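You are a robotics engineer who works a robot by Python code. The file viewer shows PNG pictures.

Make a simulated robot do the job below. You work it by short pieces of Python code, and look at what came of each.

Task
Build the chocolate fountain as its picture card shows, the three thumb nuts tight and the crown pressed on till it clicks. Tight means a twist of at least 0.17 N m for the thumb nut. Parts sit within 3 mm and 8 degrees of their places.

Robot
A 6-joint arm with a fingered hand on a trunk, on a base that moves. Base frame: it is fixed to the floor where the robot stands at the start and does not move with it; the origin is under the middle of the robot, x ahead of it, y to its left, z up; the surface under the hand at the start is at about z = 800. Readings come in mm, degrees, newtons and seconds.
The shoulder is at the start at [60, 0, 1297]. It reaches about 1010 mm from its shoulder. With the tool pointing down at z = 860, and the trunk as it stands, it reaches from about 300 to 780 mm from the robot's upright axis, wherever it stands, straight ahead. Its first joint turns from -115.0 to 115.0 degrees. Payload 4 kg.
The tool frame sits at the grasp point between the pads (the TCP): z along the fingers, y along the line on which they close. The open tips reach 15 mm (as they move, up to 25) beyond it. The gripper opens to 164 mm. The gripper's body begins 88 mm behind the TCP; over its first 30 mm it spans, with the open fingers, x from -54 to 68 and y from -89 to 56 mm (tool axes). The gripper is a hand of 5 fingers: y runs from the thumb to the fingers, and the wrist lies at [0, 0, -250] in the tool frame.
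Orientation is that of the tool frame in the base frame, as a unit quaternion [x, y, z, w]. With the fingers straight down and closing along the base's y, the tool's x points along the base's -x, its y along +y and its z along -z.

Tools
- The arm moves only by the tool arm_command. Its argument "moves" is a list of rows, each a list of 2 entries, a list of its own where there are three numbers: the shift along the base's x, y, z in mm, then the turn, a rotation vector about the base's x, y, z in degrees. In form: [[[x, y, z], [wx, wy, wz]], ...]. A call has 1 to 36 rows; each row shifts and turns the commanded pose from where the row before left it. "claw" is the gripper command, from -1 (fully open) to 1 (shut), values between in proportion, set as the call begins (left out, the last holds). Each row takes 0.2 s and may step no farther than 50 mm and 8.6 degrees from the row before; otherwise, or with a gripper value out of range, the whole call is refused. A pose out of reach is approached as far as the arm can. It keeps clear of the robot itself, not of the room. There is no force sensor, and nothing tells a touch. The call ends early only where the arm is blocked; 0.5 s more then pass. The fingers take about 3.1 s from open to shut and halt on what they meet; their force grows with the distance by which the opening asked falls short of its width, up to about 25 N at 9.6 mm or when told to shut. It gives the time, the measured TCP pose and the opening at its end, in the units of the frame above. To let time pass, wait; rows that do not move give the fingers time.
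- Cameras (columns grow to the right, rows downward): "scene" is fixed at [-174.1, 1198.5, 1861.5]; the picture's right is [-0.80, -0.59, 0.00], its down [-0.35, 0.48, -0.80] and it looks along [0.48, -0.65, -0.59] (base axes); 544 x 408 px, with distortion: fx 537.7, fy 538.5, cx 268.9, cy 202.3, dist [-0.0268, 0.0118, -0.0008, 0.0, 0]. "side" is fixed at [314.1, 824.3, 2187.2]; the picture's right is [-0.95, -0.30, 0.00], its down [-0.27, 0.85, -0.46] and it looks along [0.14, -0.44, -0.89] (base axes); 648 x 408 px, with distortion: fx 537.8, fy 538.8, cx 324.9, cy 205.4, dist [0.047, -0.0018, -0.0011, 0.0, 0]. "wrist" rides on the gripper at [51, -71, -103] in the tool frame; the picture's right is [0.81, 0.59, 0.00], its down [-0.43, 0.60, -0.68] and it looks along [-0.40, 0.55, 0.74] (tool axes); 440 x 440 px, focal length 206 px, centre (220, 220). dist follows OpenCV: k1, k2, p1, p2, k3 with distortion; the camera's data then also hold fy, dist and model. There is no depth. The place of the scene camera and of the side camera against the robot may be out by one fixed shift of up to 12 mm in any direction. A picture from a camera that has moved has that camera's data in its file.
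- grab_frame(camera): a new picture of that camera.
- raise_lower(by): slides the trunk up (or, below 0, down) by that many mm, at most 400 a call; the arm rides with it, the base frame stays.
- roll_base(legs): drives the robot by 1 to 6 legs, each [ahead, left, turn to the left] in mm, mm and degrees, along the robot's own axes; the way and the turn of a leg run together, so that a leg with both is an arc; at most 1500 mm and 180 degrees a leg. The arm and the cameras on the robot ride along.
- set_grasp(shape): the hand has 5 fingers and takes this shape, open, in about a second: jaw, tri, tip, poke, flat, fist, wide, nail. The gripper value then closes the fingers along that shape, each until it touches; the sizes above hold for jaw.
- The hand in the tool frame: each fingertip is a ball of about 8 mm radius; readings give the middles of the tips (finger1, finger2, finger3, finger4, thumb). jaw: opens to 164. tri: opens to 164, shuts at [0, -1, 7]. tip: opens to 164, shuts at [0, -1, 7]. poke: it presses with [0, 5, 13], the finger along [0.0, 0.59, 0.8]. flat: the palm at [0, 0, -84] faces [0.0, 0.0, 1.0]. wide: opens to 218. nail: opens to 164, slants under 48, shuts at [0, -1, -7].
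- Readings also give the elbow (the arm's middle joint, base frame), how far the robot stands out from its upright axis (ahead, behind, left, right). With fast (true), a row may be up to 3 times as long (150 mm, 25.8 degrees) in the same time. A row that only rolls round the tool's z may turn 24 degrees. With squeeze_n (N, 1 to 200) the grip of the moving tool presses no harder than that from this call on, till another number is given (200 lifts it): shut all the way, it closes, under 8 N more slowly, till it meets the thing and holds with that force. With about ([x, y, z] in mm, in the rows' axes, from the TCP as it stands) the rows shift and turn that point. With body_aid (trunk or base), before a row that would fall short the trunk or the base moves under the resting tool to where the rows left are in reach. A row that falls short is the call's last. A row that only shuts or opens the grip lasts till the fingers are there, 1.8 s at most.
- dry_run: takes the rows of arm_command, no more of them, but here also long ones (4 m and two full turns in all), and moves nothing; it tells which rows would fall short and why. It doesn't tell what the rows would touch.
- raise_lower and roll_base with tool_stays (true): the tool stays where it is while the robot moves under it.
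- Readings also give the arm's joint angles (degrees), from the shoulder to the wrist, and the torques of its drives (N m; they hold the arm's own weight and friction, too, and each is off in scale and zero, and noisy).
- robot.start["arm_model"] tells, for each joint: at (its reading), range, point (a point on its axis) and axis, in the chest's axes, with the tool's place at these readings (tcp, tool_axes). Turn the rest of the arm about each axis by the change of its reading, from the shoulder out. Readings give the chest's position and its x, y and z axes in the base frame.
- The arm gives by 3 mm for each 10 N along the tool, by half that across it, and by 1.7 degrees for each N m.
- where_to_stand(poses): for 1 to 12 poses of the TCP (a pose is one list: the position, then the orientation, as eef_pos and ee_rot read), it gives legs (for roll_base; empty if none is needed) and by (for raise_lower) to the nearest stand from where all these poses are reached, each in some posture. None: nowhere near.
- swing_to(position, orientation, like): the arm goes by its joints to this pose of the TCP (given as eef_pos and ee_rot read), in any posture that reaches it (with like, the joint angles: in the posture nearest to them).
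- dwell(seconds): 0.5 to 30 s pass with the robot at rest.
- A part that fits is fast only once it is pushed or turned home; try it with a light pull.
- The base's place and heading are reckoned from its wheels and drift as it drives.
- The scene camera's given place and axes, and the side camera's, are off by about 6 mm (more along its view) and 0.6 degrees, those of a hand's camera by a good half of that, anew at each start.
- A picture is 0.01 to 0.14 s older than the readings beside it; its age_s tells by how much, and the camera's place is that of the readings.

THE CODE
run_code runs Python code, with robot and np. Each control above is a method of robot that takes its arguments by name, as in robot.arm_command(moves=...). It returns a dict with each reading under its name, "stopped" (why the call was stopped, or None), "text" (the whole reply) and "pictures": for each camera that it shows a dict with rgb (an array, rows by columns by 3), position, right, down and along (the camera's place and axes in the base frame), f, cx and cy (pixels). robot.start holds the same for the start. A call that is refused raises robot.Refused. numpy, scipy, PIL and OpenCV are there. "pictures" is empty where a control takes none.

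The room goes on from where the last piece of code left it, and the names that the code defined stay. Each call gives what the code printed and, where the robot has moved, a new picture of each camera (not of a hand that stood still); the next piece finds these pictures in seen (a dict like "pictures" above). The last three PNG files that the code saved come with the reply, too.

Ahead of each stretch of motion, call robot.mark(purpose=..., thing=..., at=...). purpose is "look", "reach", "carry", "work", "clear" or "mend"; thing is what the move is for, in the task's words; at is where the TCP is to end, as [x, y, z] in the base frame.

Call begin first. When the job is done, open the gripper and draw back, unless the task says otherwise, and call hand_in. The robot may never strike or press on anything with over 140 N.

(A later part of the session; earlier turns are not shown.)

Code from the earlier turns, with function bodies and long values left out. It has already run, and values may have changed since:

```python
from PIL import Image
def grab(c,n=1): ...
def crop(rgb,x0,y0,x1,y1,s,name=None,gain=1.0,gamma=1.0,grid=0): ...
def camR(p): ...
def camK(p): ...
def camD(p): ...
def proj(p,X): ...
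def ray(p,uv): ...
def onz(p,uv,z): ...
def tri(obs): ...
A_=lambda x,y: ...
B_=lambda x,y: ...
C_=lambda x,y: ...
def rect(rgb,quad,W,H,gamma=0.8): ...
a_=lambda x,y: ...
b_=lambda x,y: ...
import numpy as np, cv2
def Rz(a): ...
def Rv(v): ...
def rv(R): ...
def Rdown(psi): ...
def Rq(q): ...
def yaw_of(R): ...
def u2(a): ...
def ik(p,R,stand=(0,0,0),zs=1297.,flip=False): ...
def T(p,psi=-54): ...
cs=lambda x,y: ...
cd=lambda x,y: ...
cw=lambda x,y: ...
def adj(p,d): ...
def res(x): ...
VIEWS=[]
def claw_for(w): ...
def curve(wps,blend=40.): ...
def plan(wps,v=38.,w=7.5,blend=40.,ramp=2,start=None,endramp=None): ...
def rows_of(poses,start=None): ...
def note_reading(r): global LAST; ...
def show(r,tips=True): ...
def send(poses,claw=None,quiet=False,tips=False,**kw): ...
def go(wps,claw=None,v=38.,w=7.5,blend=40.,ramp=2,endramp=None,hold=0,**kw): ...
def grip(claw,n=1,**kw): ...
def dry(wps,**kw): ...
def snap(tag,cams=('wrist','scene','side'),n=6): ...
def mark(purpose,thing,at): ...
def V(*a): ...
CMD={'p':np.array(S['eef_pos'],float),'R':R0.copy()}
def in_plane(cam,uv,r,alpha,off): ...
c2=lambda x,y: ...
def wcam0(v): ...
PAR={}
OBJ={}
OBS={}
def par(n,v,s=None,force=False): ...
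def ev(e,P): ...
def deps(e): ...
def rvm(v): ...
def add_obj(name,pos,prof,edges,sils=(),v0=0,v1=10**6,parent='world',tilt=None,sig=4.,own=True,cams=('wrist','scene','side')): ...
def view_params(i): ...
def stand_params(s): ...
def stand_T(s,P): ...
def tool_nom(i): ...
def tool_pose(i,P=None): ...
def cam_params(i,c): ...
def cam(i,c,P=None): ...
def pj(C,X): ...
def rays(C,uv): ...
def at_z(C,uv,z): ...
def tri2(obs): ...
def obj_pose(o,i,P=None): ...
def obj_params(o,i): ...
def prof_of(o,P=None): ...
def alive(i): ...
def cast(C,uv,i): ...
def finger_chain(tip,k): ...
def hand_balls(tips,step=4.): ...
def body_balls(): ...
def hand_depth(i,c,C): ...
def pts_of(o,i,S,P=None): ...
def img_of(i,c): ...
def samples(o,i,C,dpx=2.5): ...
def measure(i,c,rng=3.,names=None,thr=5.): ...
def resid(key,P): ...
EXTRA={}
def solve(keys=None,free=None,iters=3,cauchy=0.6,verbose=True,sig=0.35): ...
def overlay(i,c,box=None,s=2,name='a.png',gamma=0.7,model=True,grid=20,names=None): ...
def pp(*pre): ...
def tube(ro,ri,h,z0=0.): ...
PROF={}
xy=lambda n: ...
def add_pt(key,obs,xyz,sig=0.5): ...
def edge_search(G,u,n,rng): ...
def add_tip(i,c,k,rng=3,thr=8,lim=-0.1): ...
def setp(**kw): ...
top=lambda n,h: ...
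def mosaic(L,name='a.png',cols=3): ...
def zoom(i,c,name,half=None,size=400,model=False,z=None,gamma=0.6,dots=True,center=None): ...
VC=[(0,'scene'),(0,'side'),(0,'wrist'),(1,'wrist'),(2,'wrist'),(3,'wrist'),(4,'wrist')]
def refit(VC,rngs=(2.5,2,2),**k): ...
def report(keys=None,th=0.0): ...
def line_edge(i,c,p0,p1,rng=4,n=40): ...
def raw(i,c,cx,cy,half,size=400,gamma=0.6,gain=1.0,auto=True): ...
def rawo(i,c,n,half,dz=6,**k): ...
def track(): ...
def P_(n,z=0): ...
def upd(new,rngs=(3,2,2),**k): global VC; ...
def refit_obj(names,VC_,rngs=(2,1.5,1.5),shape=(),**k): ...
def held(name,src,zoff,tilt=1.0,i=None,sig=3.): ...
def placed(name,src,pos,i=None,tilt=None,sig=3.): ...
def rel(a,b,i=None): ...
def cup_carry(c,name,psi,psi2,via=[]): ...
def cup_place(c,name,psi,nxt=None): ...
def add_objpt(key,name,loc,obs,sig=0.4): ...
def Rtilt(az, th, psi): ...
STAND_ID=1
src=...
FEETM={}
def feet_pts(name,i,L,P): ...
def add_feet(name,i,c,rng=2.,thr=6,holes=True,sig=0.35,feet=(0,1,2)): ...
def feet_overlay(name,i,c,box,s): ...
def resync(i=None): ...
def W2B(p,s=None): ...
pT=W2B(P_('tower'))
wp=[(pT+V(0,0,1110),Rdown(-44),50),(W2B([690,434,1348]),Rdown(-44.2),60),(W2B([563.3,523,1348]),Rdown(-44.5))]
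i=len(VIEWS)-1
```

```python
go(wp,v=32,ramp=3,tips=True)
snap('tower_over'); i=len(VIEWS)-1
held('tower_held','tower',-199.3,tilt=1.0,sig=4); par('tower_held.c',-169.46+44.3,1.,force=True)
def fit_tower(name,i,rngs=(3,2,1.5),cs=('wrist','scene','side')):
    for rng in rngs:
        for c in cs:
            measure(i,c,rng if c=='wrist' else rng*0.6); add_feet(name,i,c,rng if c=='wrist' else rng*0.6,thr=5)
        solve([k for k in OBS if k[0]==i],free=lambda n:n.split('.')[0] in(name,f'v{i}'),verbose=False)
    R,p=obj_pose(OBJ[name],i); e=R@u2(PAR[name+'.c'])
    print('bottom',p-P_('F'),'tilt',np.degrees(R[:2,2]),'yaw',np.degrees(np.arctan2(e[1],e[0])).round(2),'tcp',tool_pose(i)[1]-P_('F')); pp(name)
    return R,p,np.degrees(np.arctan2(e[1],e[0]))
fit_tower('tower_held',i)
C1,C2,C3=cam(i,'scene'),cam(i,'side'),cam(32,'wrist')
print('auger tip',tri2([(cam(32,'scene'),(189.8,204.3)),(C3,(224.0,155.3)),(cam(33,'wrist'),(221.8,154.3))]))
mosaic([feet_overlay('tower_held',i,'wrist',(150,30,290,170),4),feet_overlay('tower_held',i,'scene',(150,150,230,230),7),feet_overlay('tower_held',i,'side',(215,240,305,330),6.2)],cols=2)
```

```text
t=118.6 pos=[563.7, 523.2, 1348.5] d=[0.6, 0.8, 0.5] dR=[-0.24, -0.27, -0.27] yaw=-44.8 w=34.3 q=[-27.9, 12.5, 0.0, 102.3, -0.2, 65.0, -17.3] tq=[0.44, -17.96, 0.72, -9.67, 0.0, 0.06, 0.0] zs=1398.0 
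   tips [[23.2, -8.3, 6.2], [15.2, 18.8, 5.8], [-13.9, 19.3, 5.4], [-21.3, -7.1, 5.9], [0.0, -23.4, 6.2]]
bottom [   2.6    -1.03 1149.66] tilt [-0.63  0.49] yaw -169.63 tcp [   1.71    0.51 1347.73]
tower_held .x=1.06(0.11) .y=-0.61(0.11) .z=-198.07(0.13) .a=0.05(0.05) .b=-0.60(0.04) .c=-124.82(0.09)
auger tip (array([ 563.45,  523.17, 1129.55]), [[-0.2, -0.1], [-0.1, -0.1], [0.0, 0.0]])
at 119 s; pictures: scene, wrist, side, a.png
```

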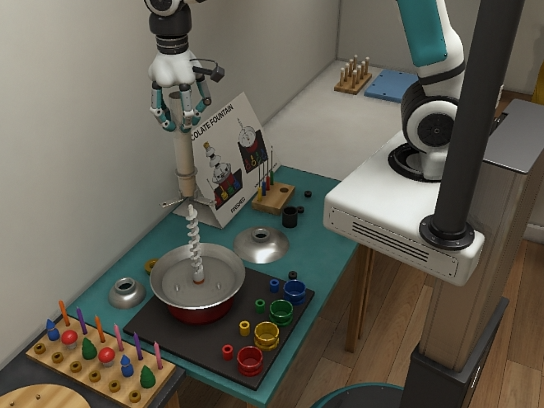

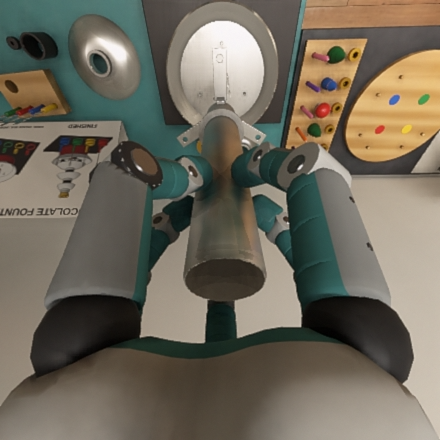

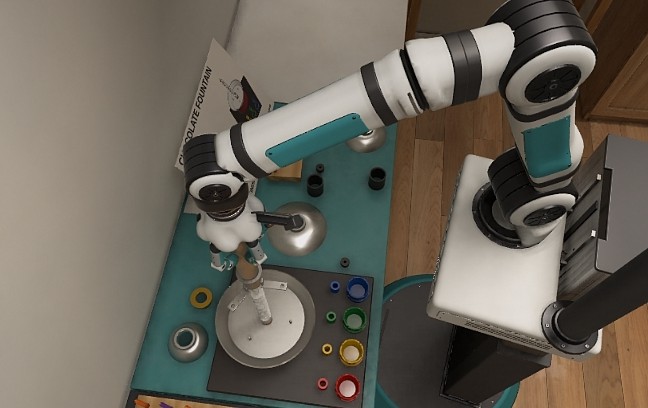

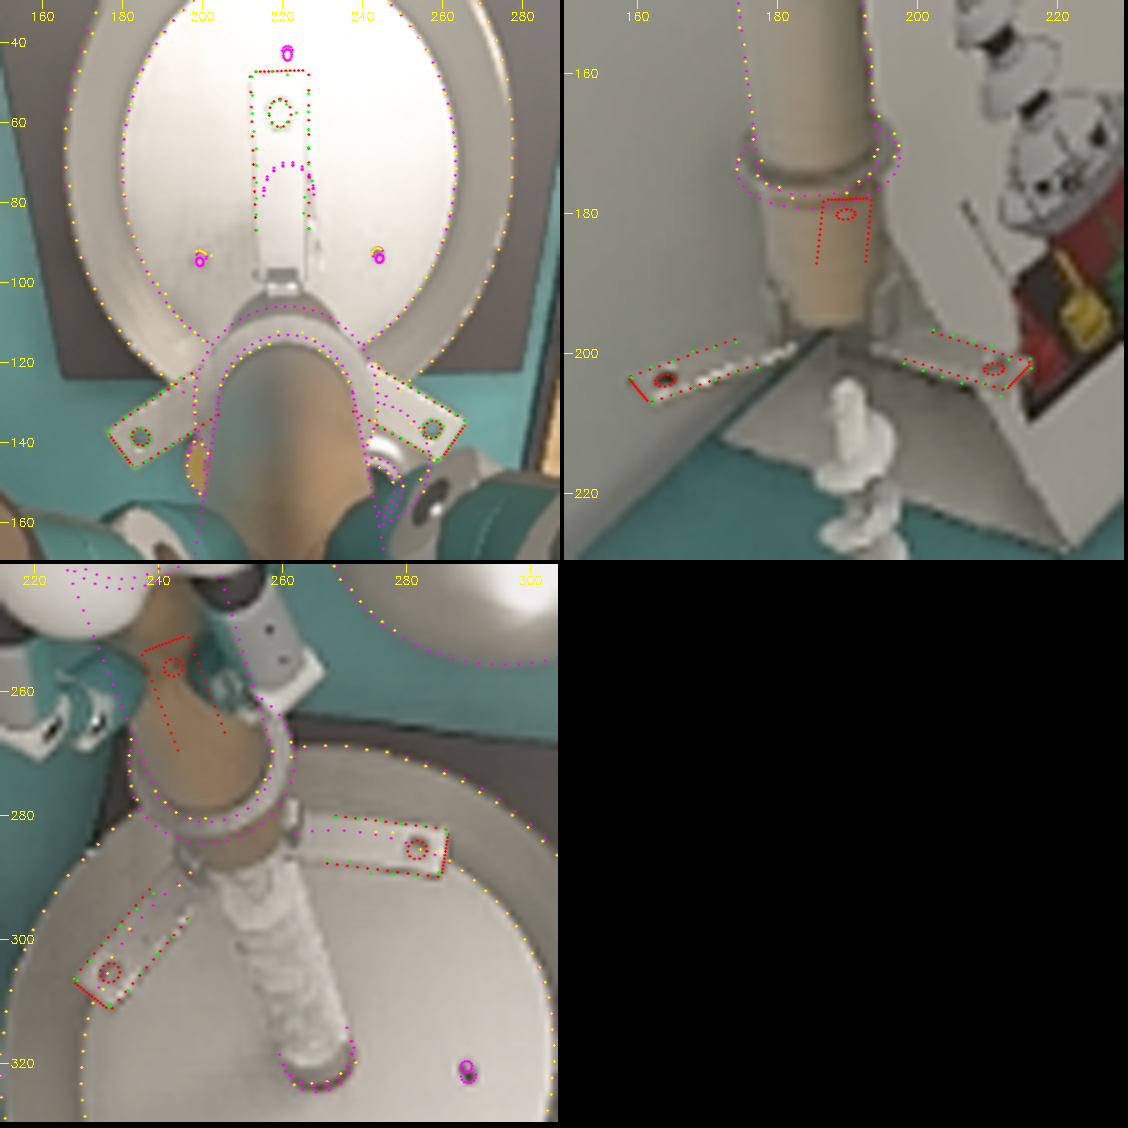

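```python
i=len(VIEWS)-1
setp(Tow_hc=(68,4),Tow_rc=(25.5,1),Tow_ch=(-4,1.5))
PROF['tower']=[('Tow.ri',12),('Tow.ro',12),('Tow.ro',('Tow.hc',-4)),('Tow.rc',('Tow.hc',-4)),('Tow.rc','Tow.hc'),('Tow.ro','Tow.hc'),('Tow.ro',('Tow.h','Tow.ch')),('Tow.rt','Tow.h'),('Tow.ri','Tow.h')]
for n in ('tower','tower_held'): OBJ[n].update(prof=PROF['tower'],edges=[4,5,6,7],sils=[5])
for rng in (2.5,2,1.5):
    for vi,c in [(34,'wrist'),(35,'wrist'),(0,'side'),(0,'scene'),(20,'wrist'),(25,'wrist')]: measure(vi,c,rng,names=['tower'])
    for c in ('wrist','scene','side'): measure(i,c,rng if c=='wrist' else rng*.6,names=['tower_held']); add_feet('tower_held',i,c,1.5,thr=5)
    solve([k for k in OBS if k[2][:5]=='tower' or k[0] in(i,34,35)],free=lambda n:n.split('.')[0] in('tower','tower_held','Tow',f'v{i}','v34','v35'),verbose=False)
pp('Tow'); R,p,yw=fit_tower('tower_held',i,(1.5,))
mosaic([feet_overlay('tower_held',i,'wrist',(160,90,280,310),4),feet_overlay('tower',35,'wrist',(160,90,280,310),4)],cols=2)
```

```text
Tow .ri=16.80(1.00) .ro=18.91(0.05) .h=250.50(0.16) .rc=24.97(0.11) .hc=69.99(0.19) .R=60.10(0.11) .t=3.81(0.19) .rh=3.30(0.09) .re=69.03(0.12) .w=8.04(0.06) .rt=17.61(0.10) .ch=-3.85(0.15)
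bottom [   2.32   -1.07 1149.5 ] tilt [-0.53  0.51] yaw -169.65 tcp [   1.43    0.47 1347.82]
tower_held .x=1.00(0.11) .y=-0.70(0.11) .z=-198.33(0.12) .a=-0.06(0.04) .b=-0.53(0.04) .c=-124.84(0.09)
at 119 s; pictures: a.png
```

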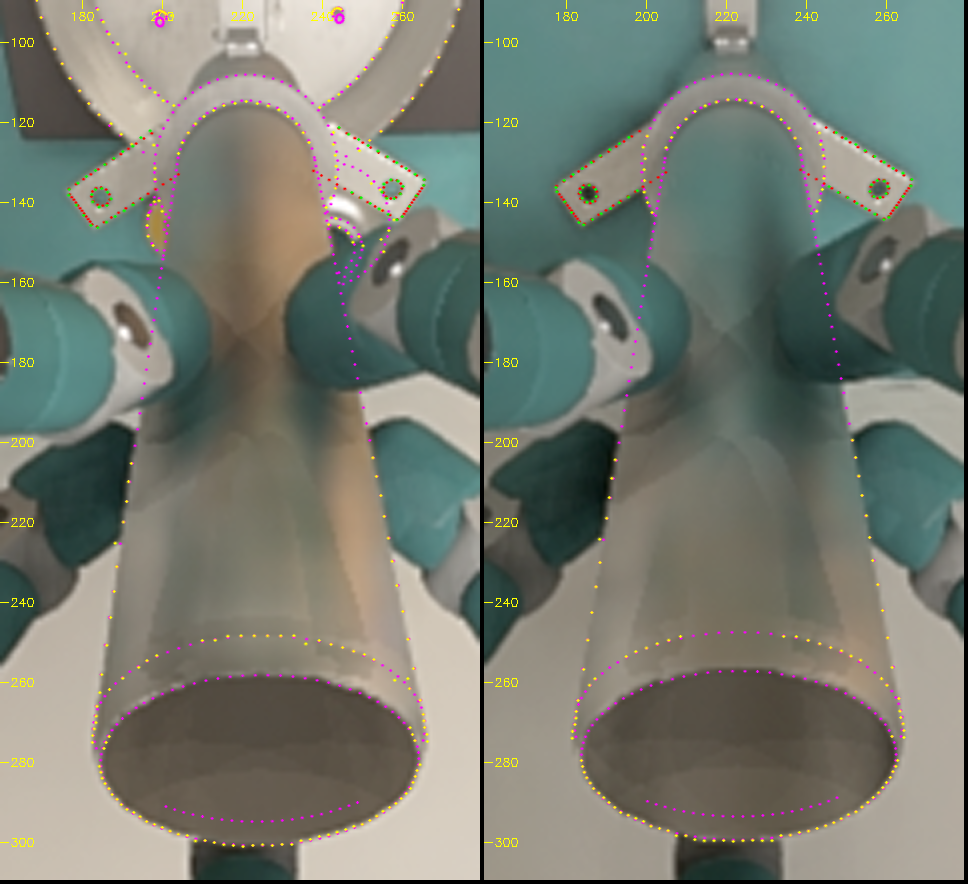

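```python
def align_cmd(name,target,dyaw=0.,i=None,tiltgain=1.):
    i=len(VIEWS)-1 if i is None else i
    R,p=obj_pose(OBJ[name],i); Rt,pt=tool_pose(i); ax=np.cross(R[:,2],[0,0,1.]); dR=Rz(dyaw)@Rv(np.degrees(ax)*tiltgain)
    Rs,ts=stand_T(STAND_ID,PAR); newp=np.array(target,float)+dR@(pt-p)
    r=VIEWS[i]['r']
    return r['cmd_p']+Rs.T@(newp-pt), Rs.T@dR@Rs@r['cmd_R']
F=P_('F')
pc,Rc=align_cmd('tower_held',F+V(0,0,1135),-169.95-yw)
go([(pc,Rc,3),(pc-V(0,0,45),Rc)],v=9,ramp=1)
snap('tower_in'); i=len(VIEWS)-1
def reheld(new,old,keep='xyzabc'):
    vals={a:PAR[f'{old}.{a}'] for a in keep if f'{old}.{a}' in PAR}; o=OBJ[old]
    held(new,old,vals['z'],tilt=0.4,sig=1.5)
    for k in ('nobottom','Rb'):
        if k in o: OBJ[new][k]=o[k]
    for a,v_ in vals.items(): par(f'{new}.{a}',v_,{'x':1.5,'y':1.5,'z':0.7,'a':0.4,'b':0.4,'c':0.4}[a],force=True)
reheld('tower_h2','tower_held')
R,p,yw=fit_tower('tower_h2',i,(2,1.5))
mosaic([feet_overlay('tower_h2',i,'wrist',(150,30,290,170),4),feet_overlay('tower_h2',i,'scene',(150,170,230,250),7)],cols=2)
```

```text
t=120.5 pos=[563.0, 521.7, 1287.6] d=[0.4, 0.1, -0.9] dR=[-0.32, -0.36, -0.13] yaw=-44.9 w=34.3 q=[-27.6, 16.2, 0.0, 106.6, 0.3, 57.2, -17.8] tq=[0.35, -17.93, 0.29, -9.77, -0.05, -0.03, -0.01] zs=1398.0 
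bottom [   0.69   -0.08 1089.18] tilt [-0.44 -0.02] yaw -169.69 tcp [   0.24   -0.29 1287.59]
tower_h2 .x=1.20(0.11) .y=0.28(0.11) .z=-198.41(0.12) .a=0.27(0.04) .b=-0.59(0.04) .c=-124.84(0.10)
at 120 s; pictures: scene, wrist, side, a.png
```

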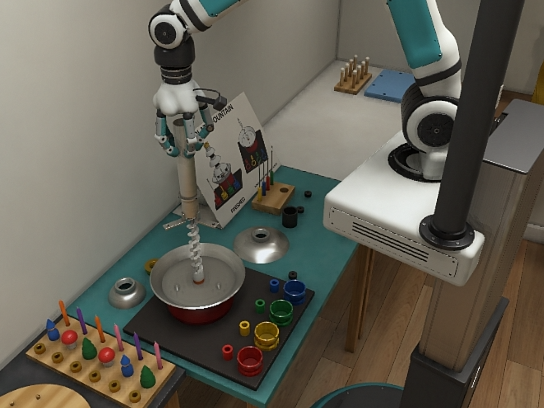

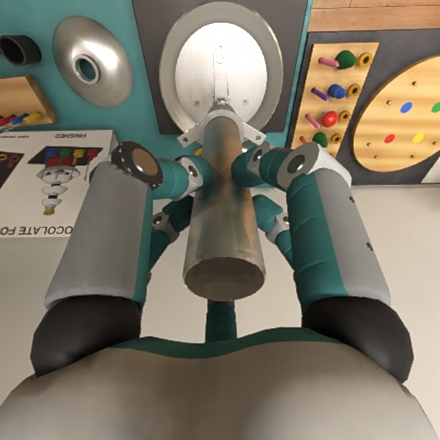

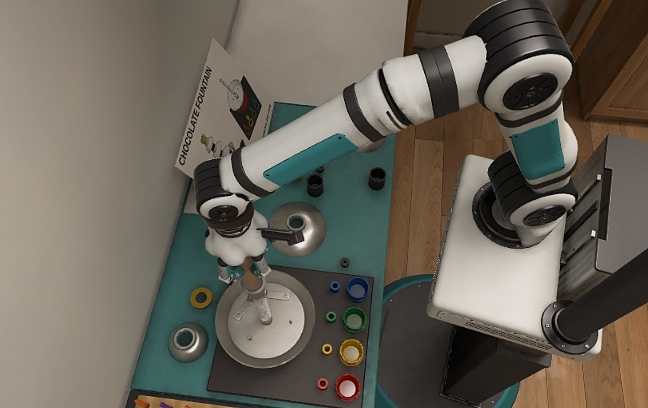

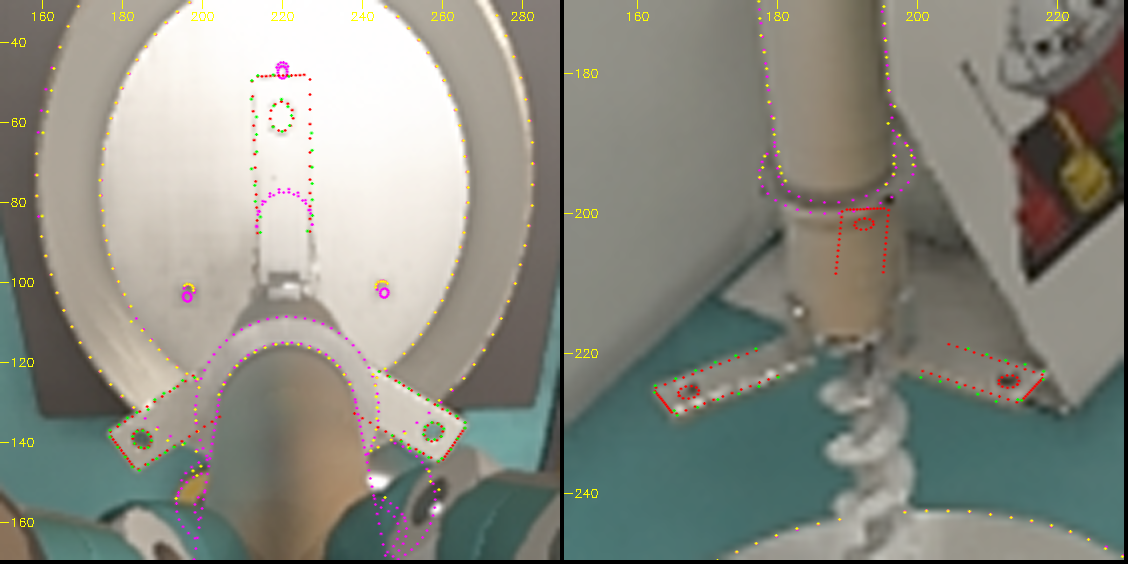

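```python
pc,Rc=align_cmd('tower_h2',F+V(0,0,912),-169.95-yw,tiltgain=0.5)
go([(pc+V(0,0,150),Rc,5),(pc,Rc)],v=16,ramp=2,tips=True)
snap('tower_near'); i=len(VIEWS)-1
reheld('tower_h3','tower_h2')
VIEWS[i]['skip_wrist']=('st1','st2','st3','seal2','aug2')
R,p,yw=fit_tower('tower_h3',i,(2,1.5))
mosaic([feet_overlay('tower_h3',i,'wrist',(160,35,280,155),5),raw(i,'wrist',220,95,60,600,gamma=1.5),feet_overlay('tower_h3',i,'scene',(165,245,230,310),9),feet_overlay('tower_h3',i,'side',(235,285,300,350),9)],cols=2)
```

```text
t=123.5 pos=[563.4, 522.7, 1110.2] d=[0.7, 0.9, -1.1] dR=[-0.18, -0.26, -0.34] yaw=-45.4 w=34.3 q=[-27.4, 34.2, 0.0, 110.2, 1.2, 35.9, -18.3] tq=[0.98, -22.02, 0.57, -6.84, 0.05, -0.09, -0.09] zs=1398.0 
   tips [[24.3, -7.4, 6.0], [15.2, 18.8, 5.8], [-14.7, 17.5, 5.2], [-21.3, -7.1, 5.9], [0.0, -23.4, 6.2]]
bottom [ -1.61   1.37 911.71] tilt [ 0.11 -0.29] yaw -170.22 tcp [  -0.27    0.23 1110.18]
tower_h3 .x=0.81(0.11) .y=0.54(0.10) .z=-198.48(0.12) .a=0.32(0.04) .b=-0.46(0.04) .c=-124.89(0.09)
at 124 s; pictures: scene, wrist, side, a.png
```

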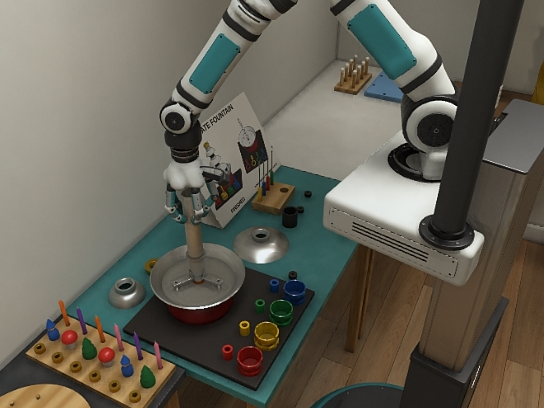

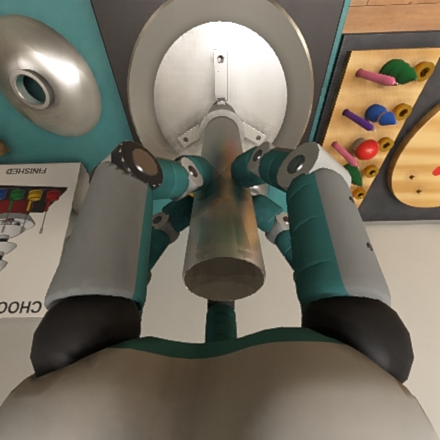

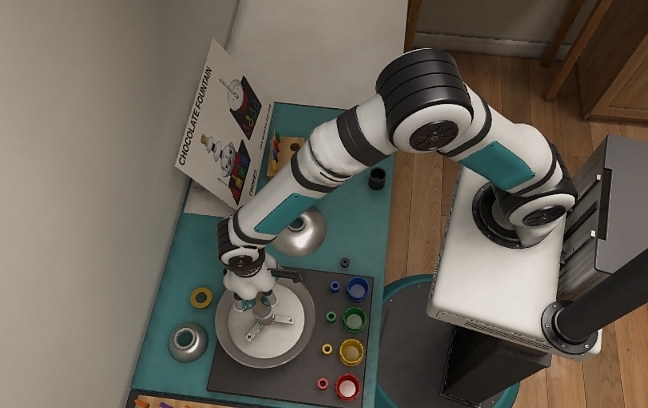

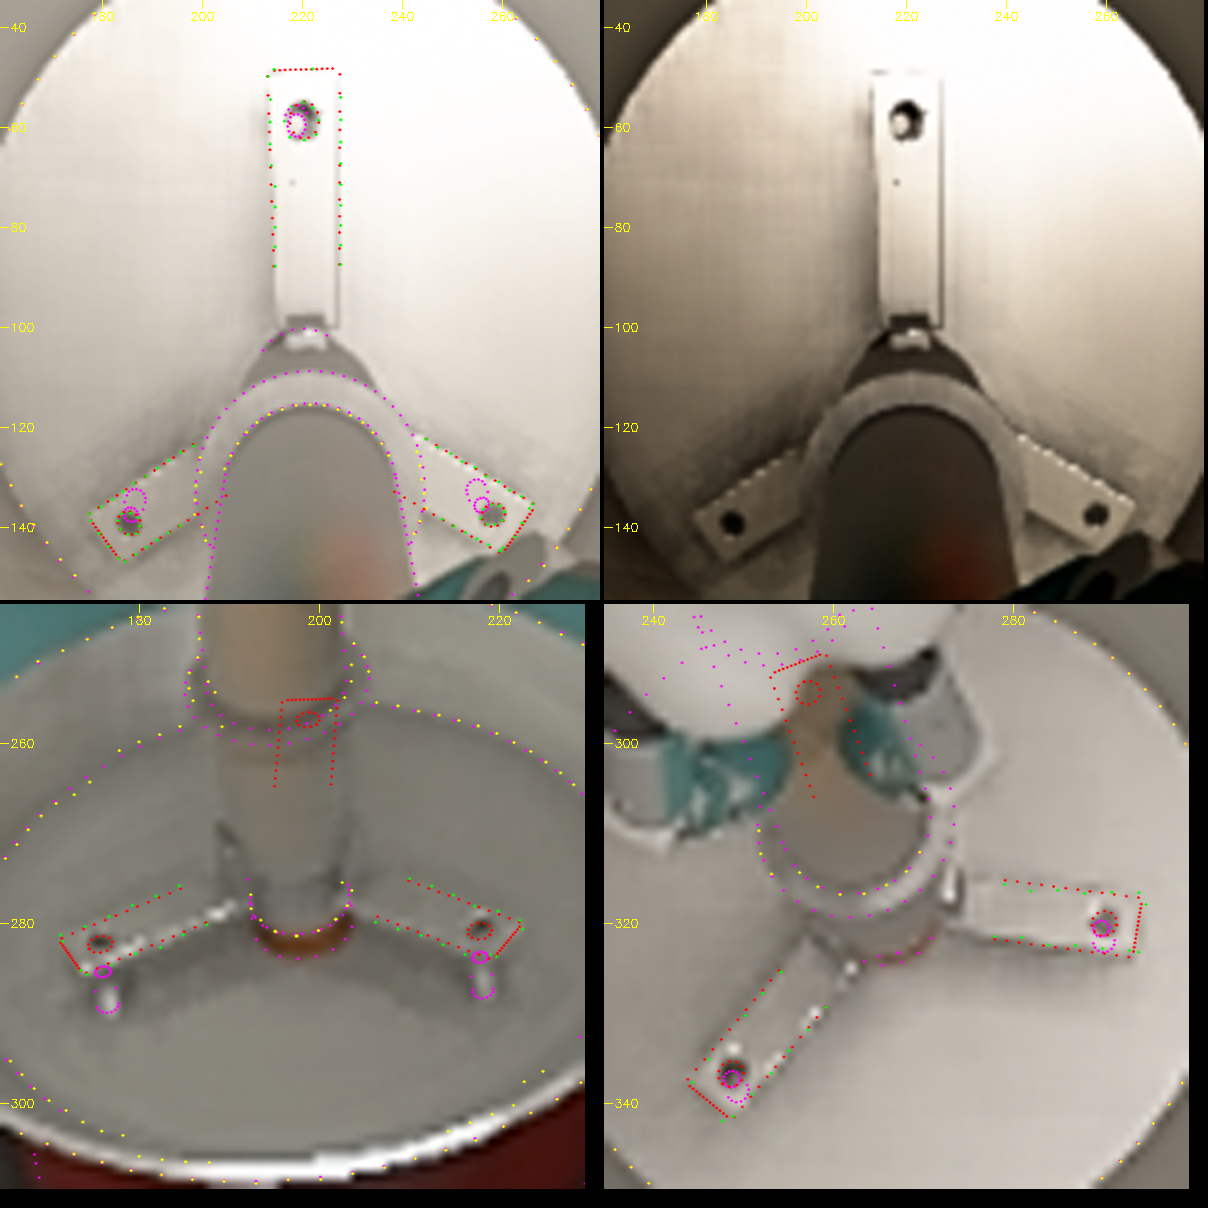

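```python
pp('St.')
pc,Rc=align_cmd('tower_h3',F+V(0,0,906.5),-169.95-yw,tiltgain=0.0)
go([(pc,Rc)],v=2.5,ramp=0)
snap('tower_near2'); i=len(VIEWS)-1
reheld('tower_h4','tower_h3')
VIEWS[i]['skip_wrist']=('st1','st2','st3','seal2','aug2')
R,p,yw=fit_tower('tower_h4',i,(2,1.5))
mosaic([feet_overlay('tower_h4',i,'wrist',(205,44,235,74),13),raw(i,'wrist',220,59,15,400,gamma=1.5),raw(i,'wrist',186,138,15,400,gamma=1),raw(i,'wrist',258,138,15,400,gamma=1)],cols=4)
```

```text
St. r=2.90(0.08) rt=2.13(0.25) h=13.03(1.48) R=60.00(-1.00) a=190.00(-1.00)
t=124.4 pos=[564.5, 520.9, 1105.6] d=[0.2, 0.5, -0.5] dR=[-0.18, -0.26, -0.61] yaw=-45.4 w=34.3 q=[-27.2, 34.7, 0.0, 110.0, 1.2, 35.5, -18.5] tq=[1.13, -21.53, 0.86, -7.31, 0.01, -0.01, 0.0] zs=1398.0 
bottom [ -0.12  -0.14 907.7 ] tilt [ 0.14 -0.32] yaw -170.22 tcp [   1.29   -1.39 1106.2 ]
tower_h4 .x=0.70(0.11) .y=0.46(0.11) .z=-198.50(0.12) .a=0.29(0.04) .b=-0.42(0.04) .c=-124.90(0.09)
at 124 s; pictures: scene, wrist, side, a.png
```

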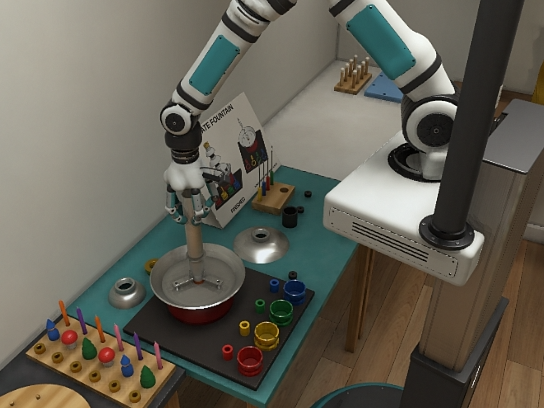

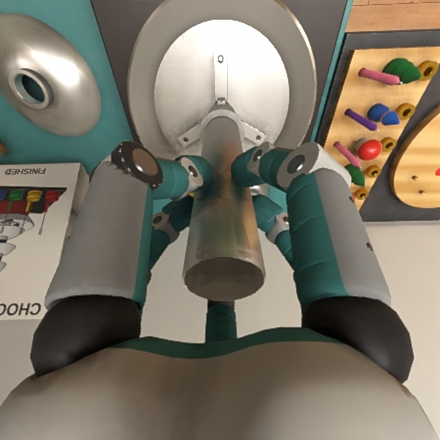

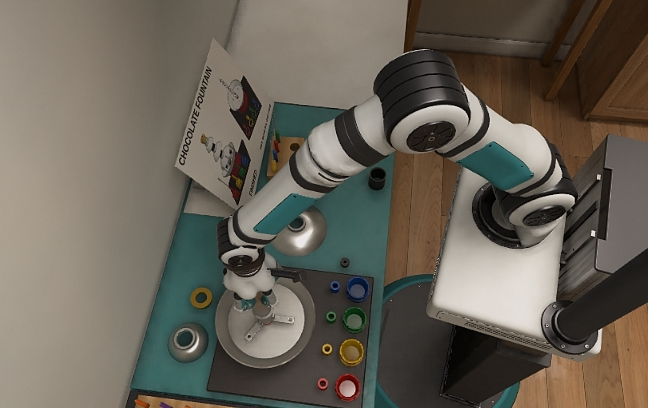

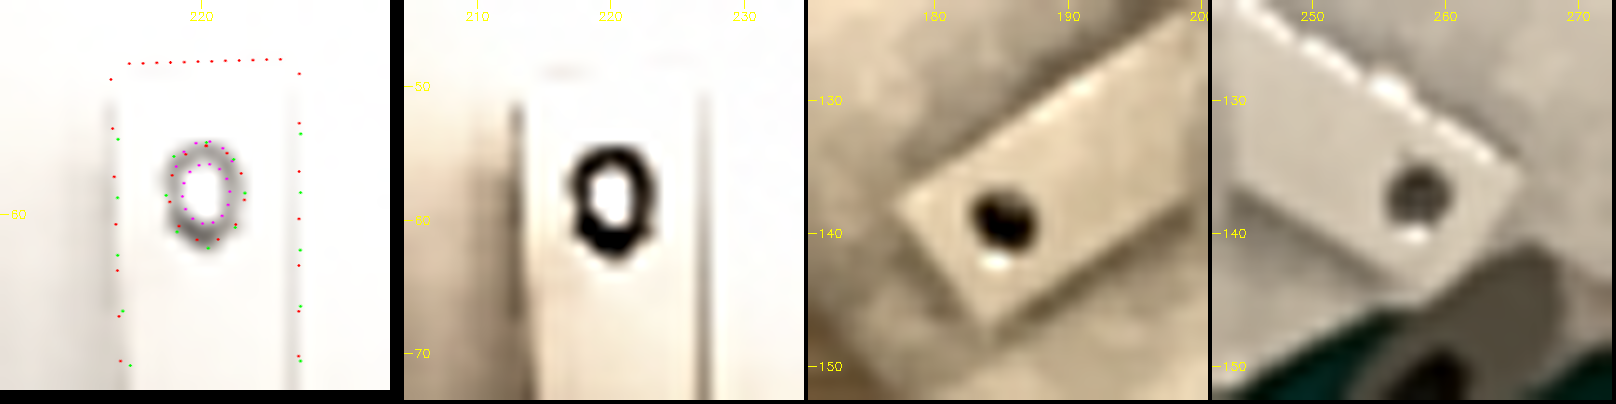

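```python
p0=CMD['p'].copy()
go([(p0-V(0,0,18.3),CMD['R'])],v=2.6,ramp=1,tips=True)
snap('tower_down'); i=len(VIEWS)-1
reheld('tower_h5','tower_h4'); par('tower_h5.z',-198.5,4,force=True)
VIEWS[i]['skip_wrist']=('st1','st2','st3','seal2','aug2')
R,p,yw=fit_tower('tower_h5',i,(2,1.5))
mosaic([raw(i,'wrist',220,59,15,400,gamma=1.5),raw(i,'wrist',186,138,15,400,gamma=1),raw(i,'wrist',258,138,15,400,gamma=1),raw(i,'scene',197,278,32,400,gamma=1),raw(i,'side',267,322,32,400,gamma=1)],cols=3)
```

```text
t=126.7 pos=[565.1, 521.2, 1088.7] d=[0.8, 0.8, 0.9] dR=[-0.14, -0.15, -0.25] yaw=-45.0 w=34.3 q=[-27.2, 37.2, 0.0, 109.4, 1.2, 33.8, -19.0] tq=[1.08, -20.78, 0.36, -5.97, -0.16, -0.12, 0.0] zs=1398.0 
   tips [[24.3, -7.4, 6.0], [14.0, 20.2, 6.4], [-14.7, 17.5, 5.2], [-21.3, -7.1, 5.9], [0.0, -23.4, 6.2]]
bottom [  0.72   0.03 889.81] tilt [ 0.15 -0.29] yaw -170.0 tcp [   2.23   -1.18 1088.16]
tower_h5 .x=0.77(0.12) .y=0.66(0.12) .z=-198.36(0.12) .a=0.35(0.05) .b=-0.47(0.04) .c=-125.10(0.10)
at 127 s; pictures: scene, wrist, side, a.png
```

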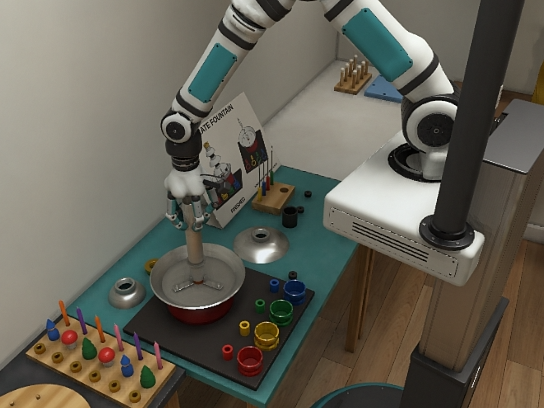

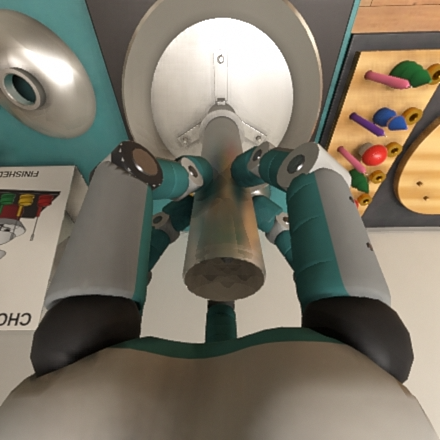

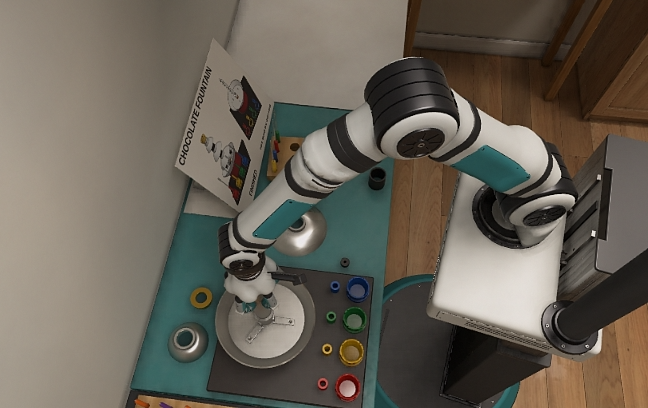

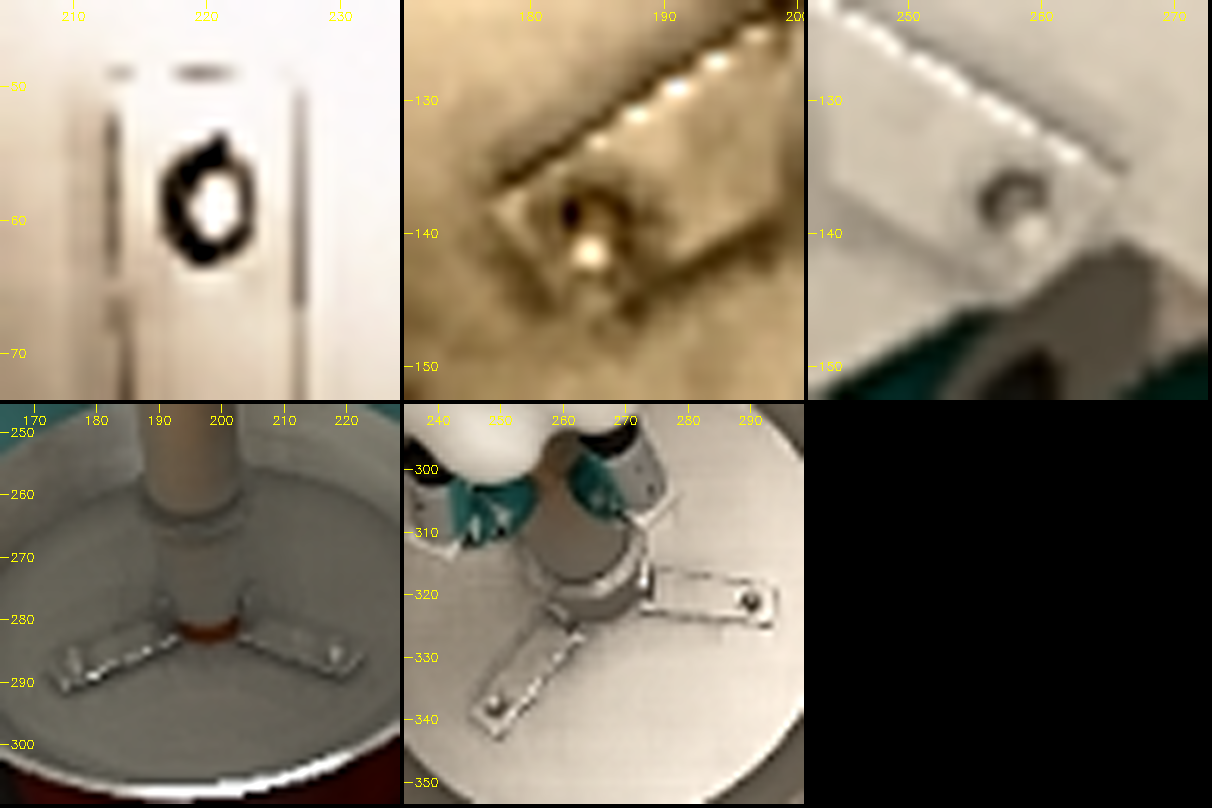

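```python
def toolpt(i,X): 
    Rt,pt=tool_pose(i); return Rt.T@(X-pt)
def in_plane2(i,c,uv,alpha,off):
    C=cam(i,c); Rt,pt=tool_pose(i); o=Rt.T@(C['o']-pt); d=Rt.T@rays(C,uv)[0]; e=u2(alpha); n=u2(alpha+90); s=np.sign(n@o)*off
    X=o+d*((s-n@o)/(n@d)); return np.array([e@X,X[2]]).round(1)
ims=[]
for vi,c in ((20,'scene'),(21,'scene'),(28,'scene'),(36,'scene')):
    u=pj(cam(vi,c),tool_pose(vi)[1]+V(0,0,55))[0]; ims.append(raw(vi,c,u[0],u[1],36,600,auto=False,gamma=0.7))
mosaic(ims,'a.png',cols=2)
mosaic([raw(20,'wrist',220,220,130,1040,auto=False,gamma=0.7)],'b.png',cols=1)
```

```text
at 127 s; pictures: a.png, b.png
```

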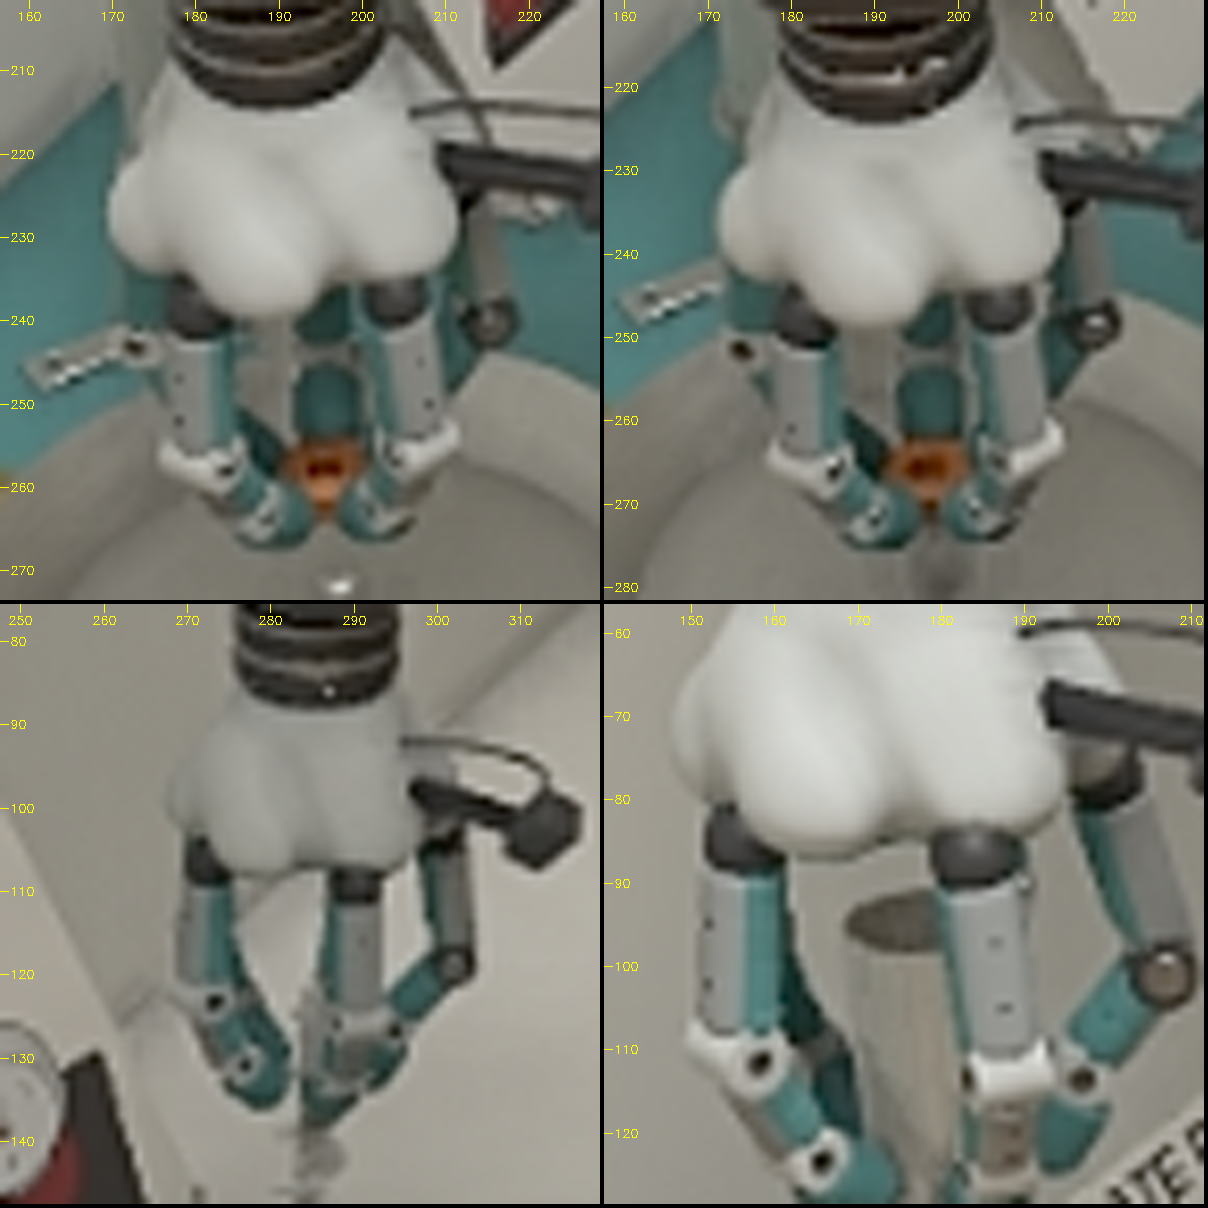

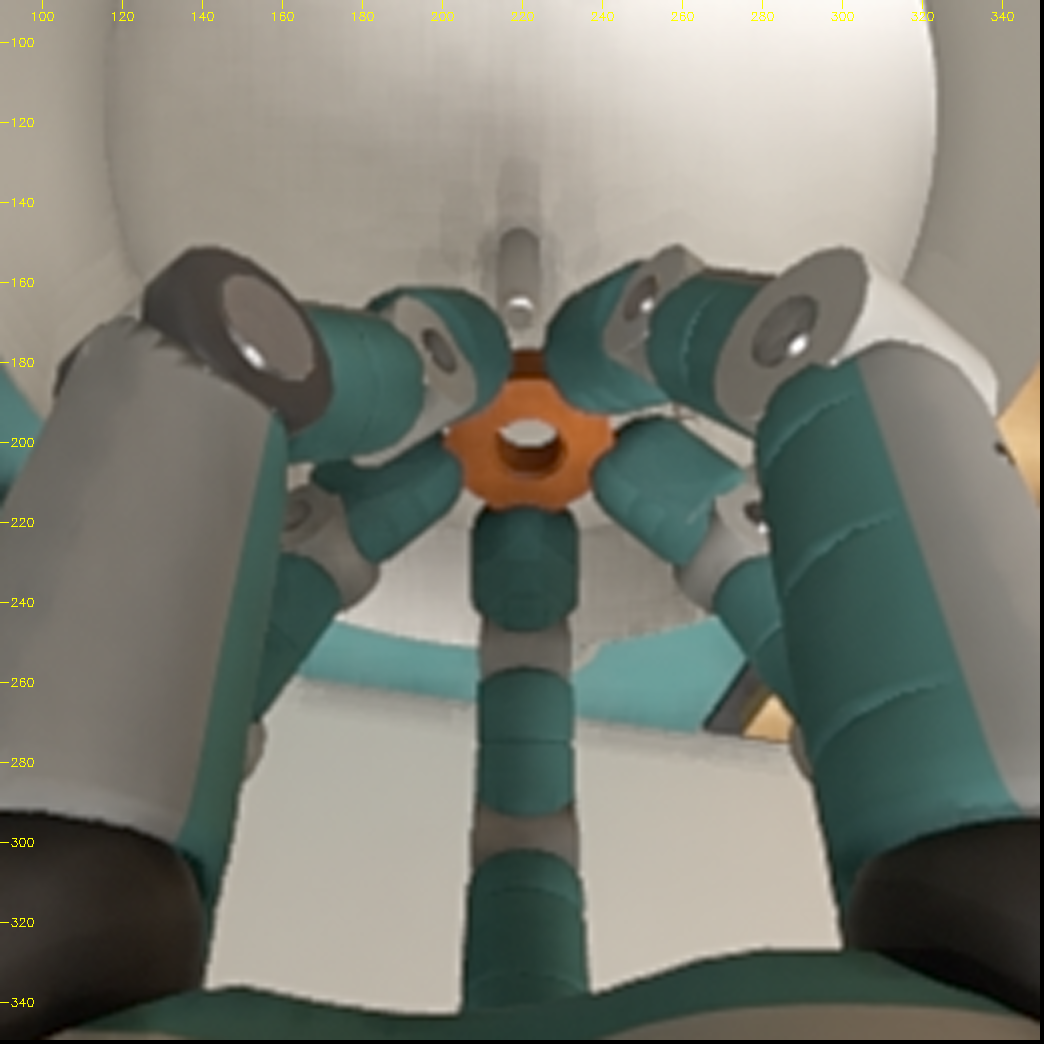

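```python
wb=lambda x,y:(90+(x+.5)/4-.5,90+(y+.5)/4-.5)
def org(vi,c):
    u=pj(cam(vi,c),tool_pose(vi)[1]+V(0,0,55))[0]; return np.array([int(u[0]-36),int(u[1]-36)])
s1=lambda vi,x,y,ox,oy:org(vi,'scene')+(np.array([x-ox,y-oy])+.5)/(600/72)-.5
X,e=tri2([(cam(20,'wrist'),np.array(wb(268,328))),(cam(20,'scene'),s1(20,492,322,0,0))]); print('thumb PIP disc',toolpt(20,X),e)
for off in (8,10):
    print(off,'thumb PIP',in_plane2(20,'wrist',wb(268,328),270,off),'DIP',in_plane2(20,'wrist',wb(440,350),270,off),'f1 PIP',in_plane2(20,'wrist',wb(784,330),-18,off),'DIP',in_plane2(20,'wrist',wb(641,300),-18,off),'f4 DIP',in_plane2(20,'wrist',wb(296,515),198,off),'f2 DIP',in_plane2(20,'wrist',wb(757,515),54,off))
    print('  scene: f3 PIP',in_plane2(20,'scene',s1(20,135,348,0,0),126,off),'f2 PIP',in_plane2(20,'scene',s1(20,226,470,0,0),54,off),'| v36 thumb PIP',in_plane2(36,'scene',s1(36,1163,972,604,604),270,off),'DIP',in_plane2(36,'scene',s1(36,1082,1078,604,604),270,off),'knuckle',in_plane2(36,'scene',s1(36,1105,778,604,604),270,off-3),'f2 PIP',in_plane2(36,'scene',s1(36,761,1062,604,604),54,off),'DIP',in_plane2(36,'scene',s1(36,823,1161,604,604),54,off),'kn',in_plane2(36,'scene',s1(36,745,840,604,604),54,0),'kn1',in_plane2(36,'scene',s1(36,977,853,604,604),-18,0))
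print(VIEWS[36]['r']['fingertips'])
C=cam(14,'wrist'); Rt,pt=tool_pose(14); o=Rt.T@(C['o']-pt); d=Rt.T@rays(C,(221,229.5))[0]
for t in np.arange(140,165,4): X=o+t*d; print(np.hypot(X[0],X[1]-1.1).round(1),X[2].round(1),end='; ')
```

```text
thumb PIP disc [  9.96 -52.52 -37.91] [[-0.0, 0.3], [0.2, 0.2]]
8 thumb PIP [ 51.7 -34.6] DIP [ 30.6 -10.1] f1 PIP [ 50.3 -32.9] DIP [35.  -3.8] f4 DIP [36.3 -4.8] f2 DIP [34.8 -5.2]
  scene: f3 PIP [ 51.4 -35.6] f2 PIP [ 50.2 -33.5] | v36 thumb PIP [ 57.6 -38.5] DIP [ 36.  -11.8] knuckle [ 47.5 -87.5] f2 PIP [ 52.7 -36.3] DIP [39.3 -5.4] kn [ 44.3 -86.6] kn1 [ 55.3 -91.6]
10 thumb PIP [ 52.6 -37.8] DIP [ 32.4 -14.5] f1 PIP [ 51.1 -36.1] DIP [36.5 -8.4] f4 DIP [34.6 -7.4] f2 DIP [33.1 -7.8]
  scene: f3 PIP [ 50.4 -37.4] f2 PIP [ 52.3 -36.1] | v36 thumb PIP [ 57.6 -39.4] DIP [ 36.  -12.8] knuckle [ 47.5 -88.3] f2 PIP [ 54.  -37.4] DIP [40.6 -6.6] kn [ 44.3 -86.6] kn1 [ 55.3 -91.6]
[[23.2, -8.3, 6.2], [15.2, 18.8, 5.8], [-13.9, 19.3, 5.4], [-21.3, -7.1, 5.9], [0.0, -23.4, 6.2]]
14.9 -2.7; 17.7 0.1; 20.6 2.9; 23.4 5.7; 26.3 8.5; 29.1 11.3; 32.0 14.1;
at 127 s; pictures: none, as the robot has not moved
```

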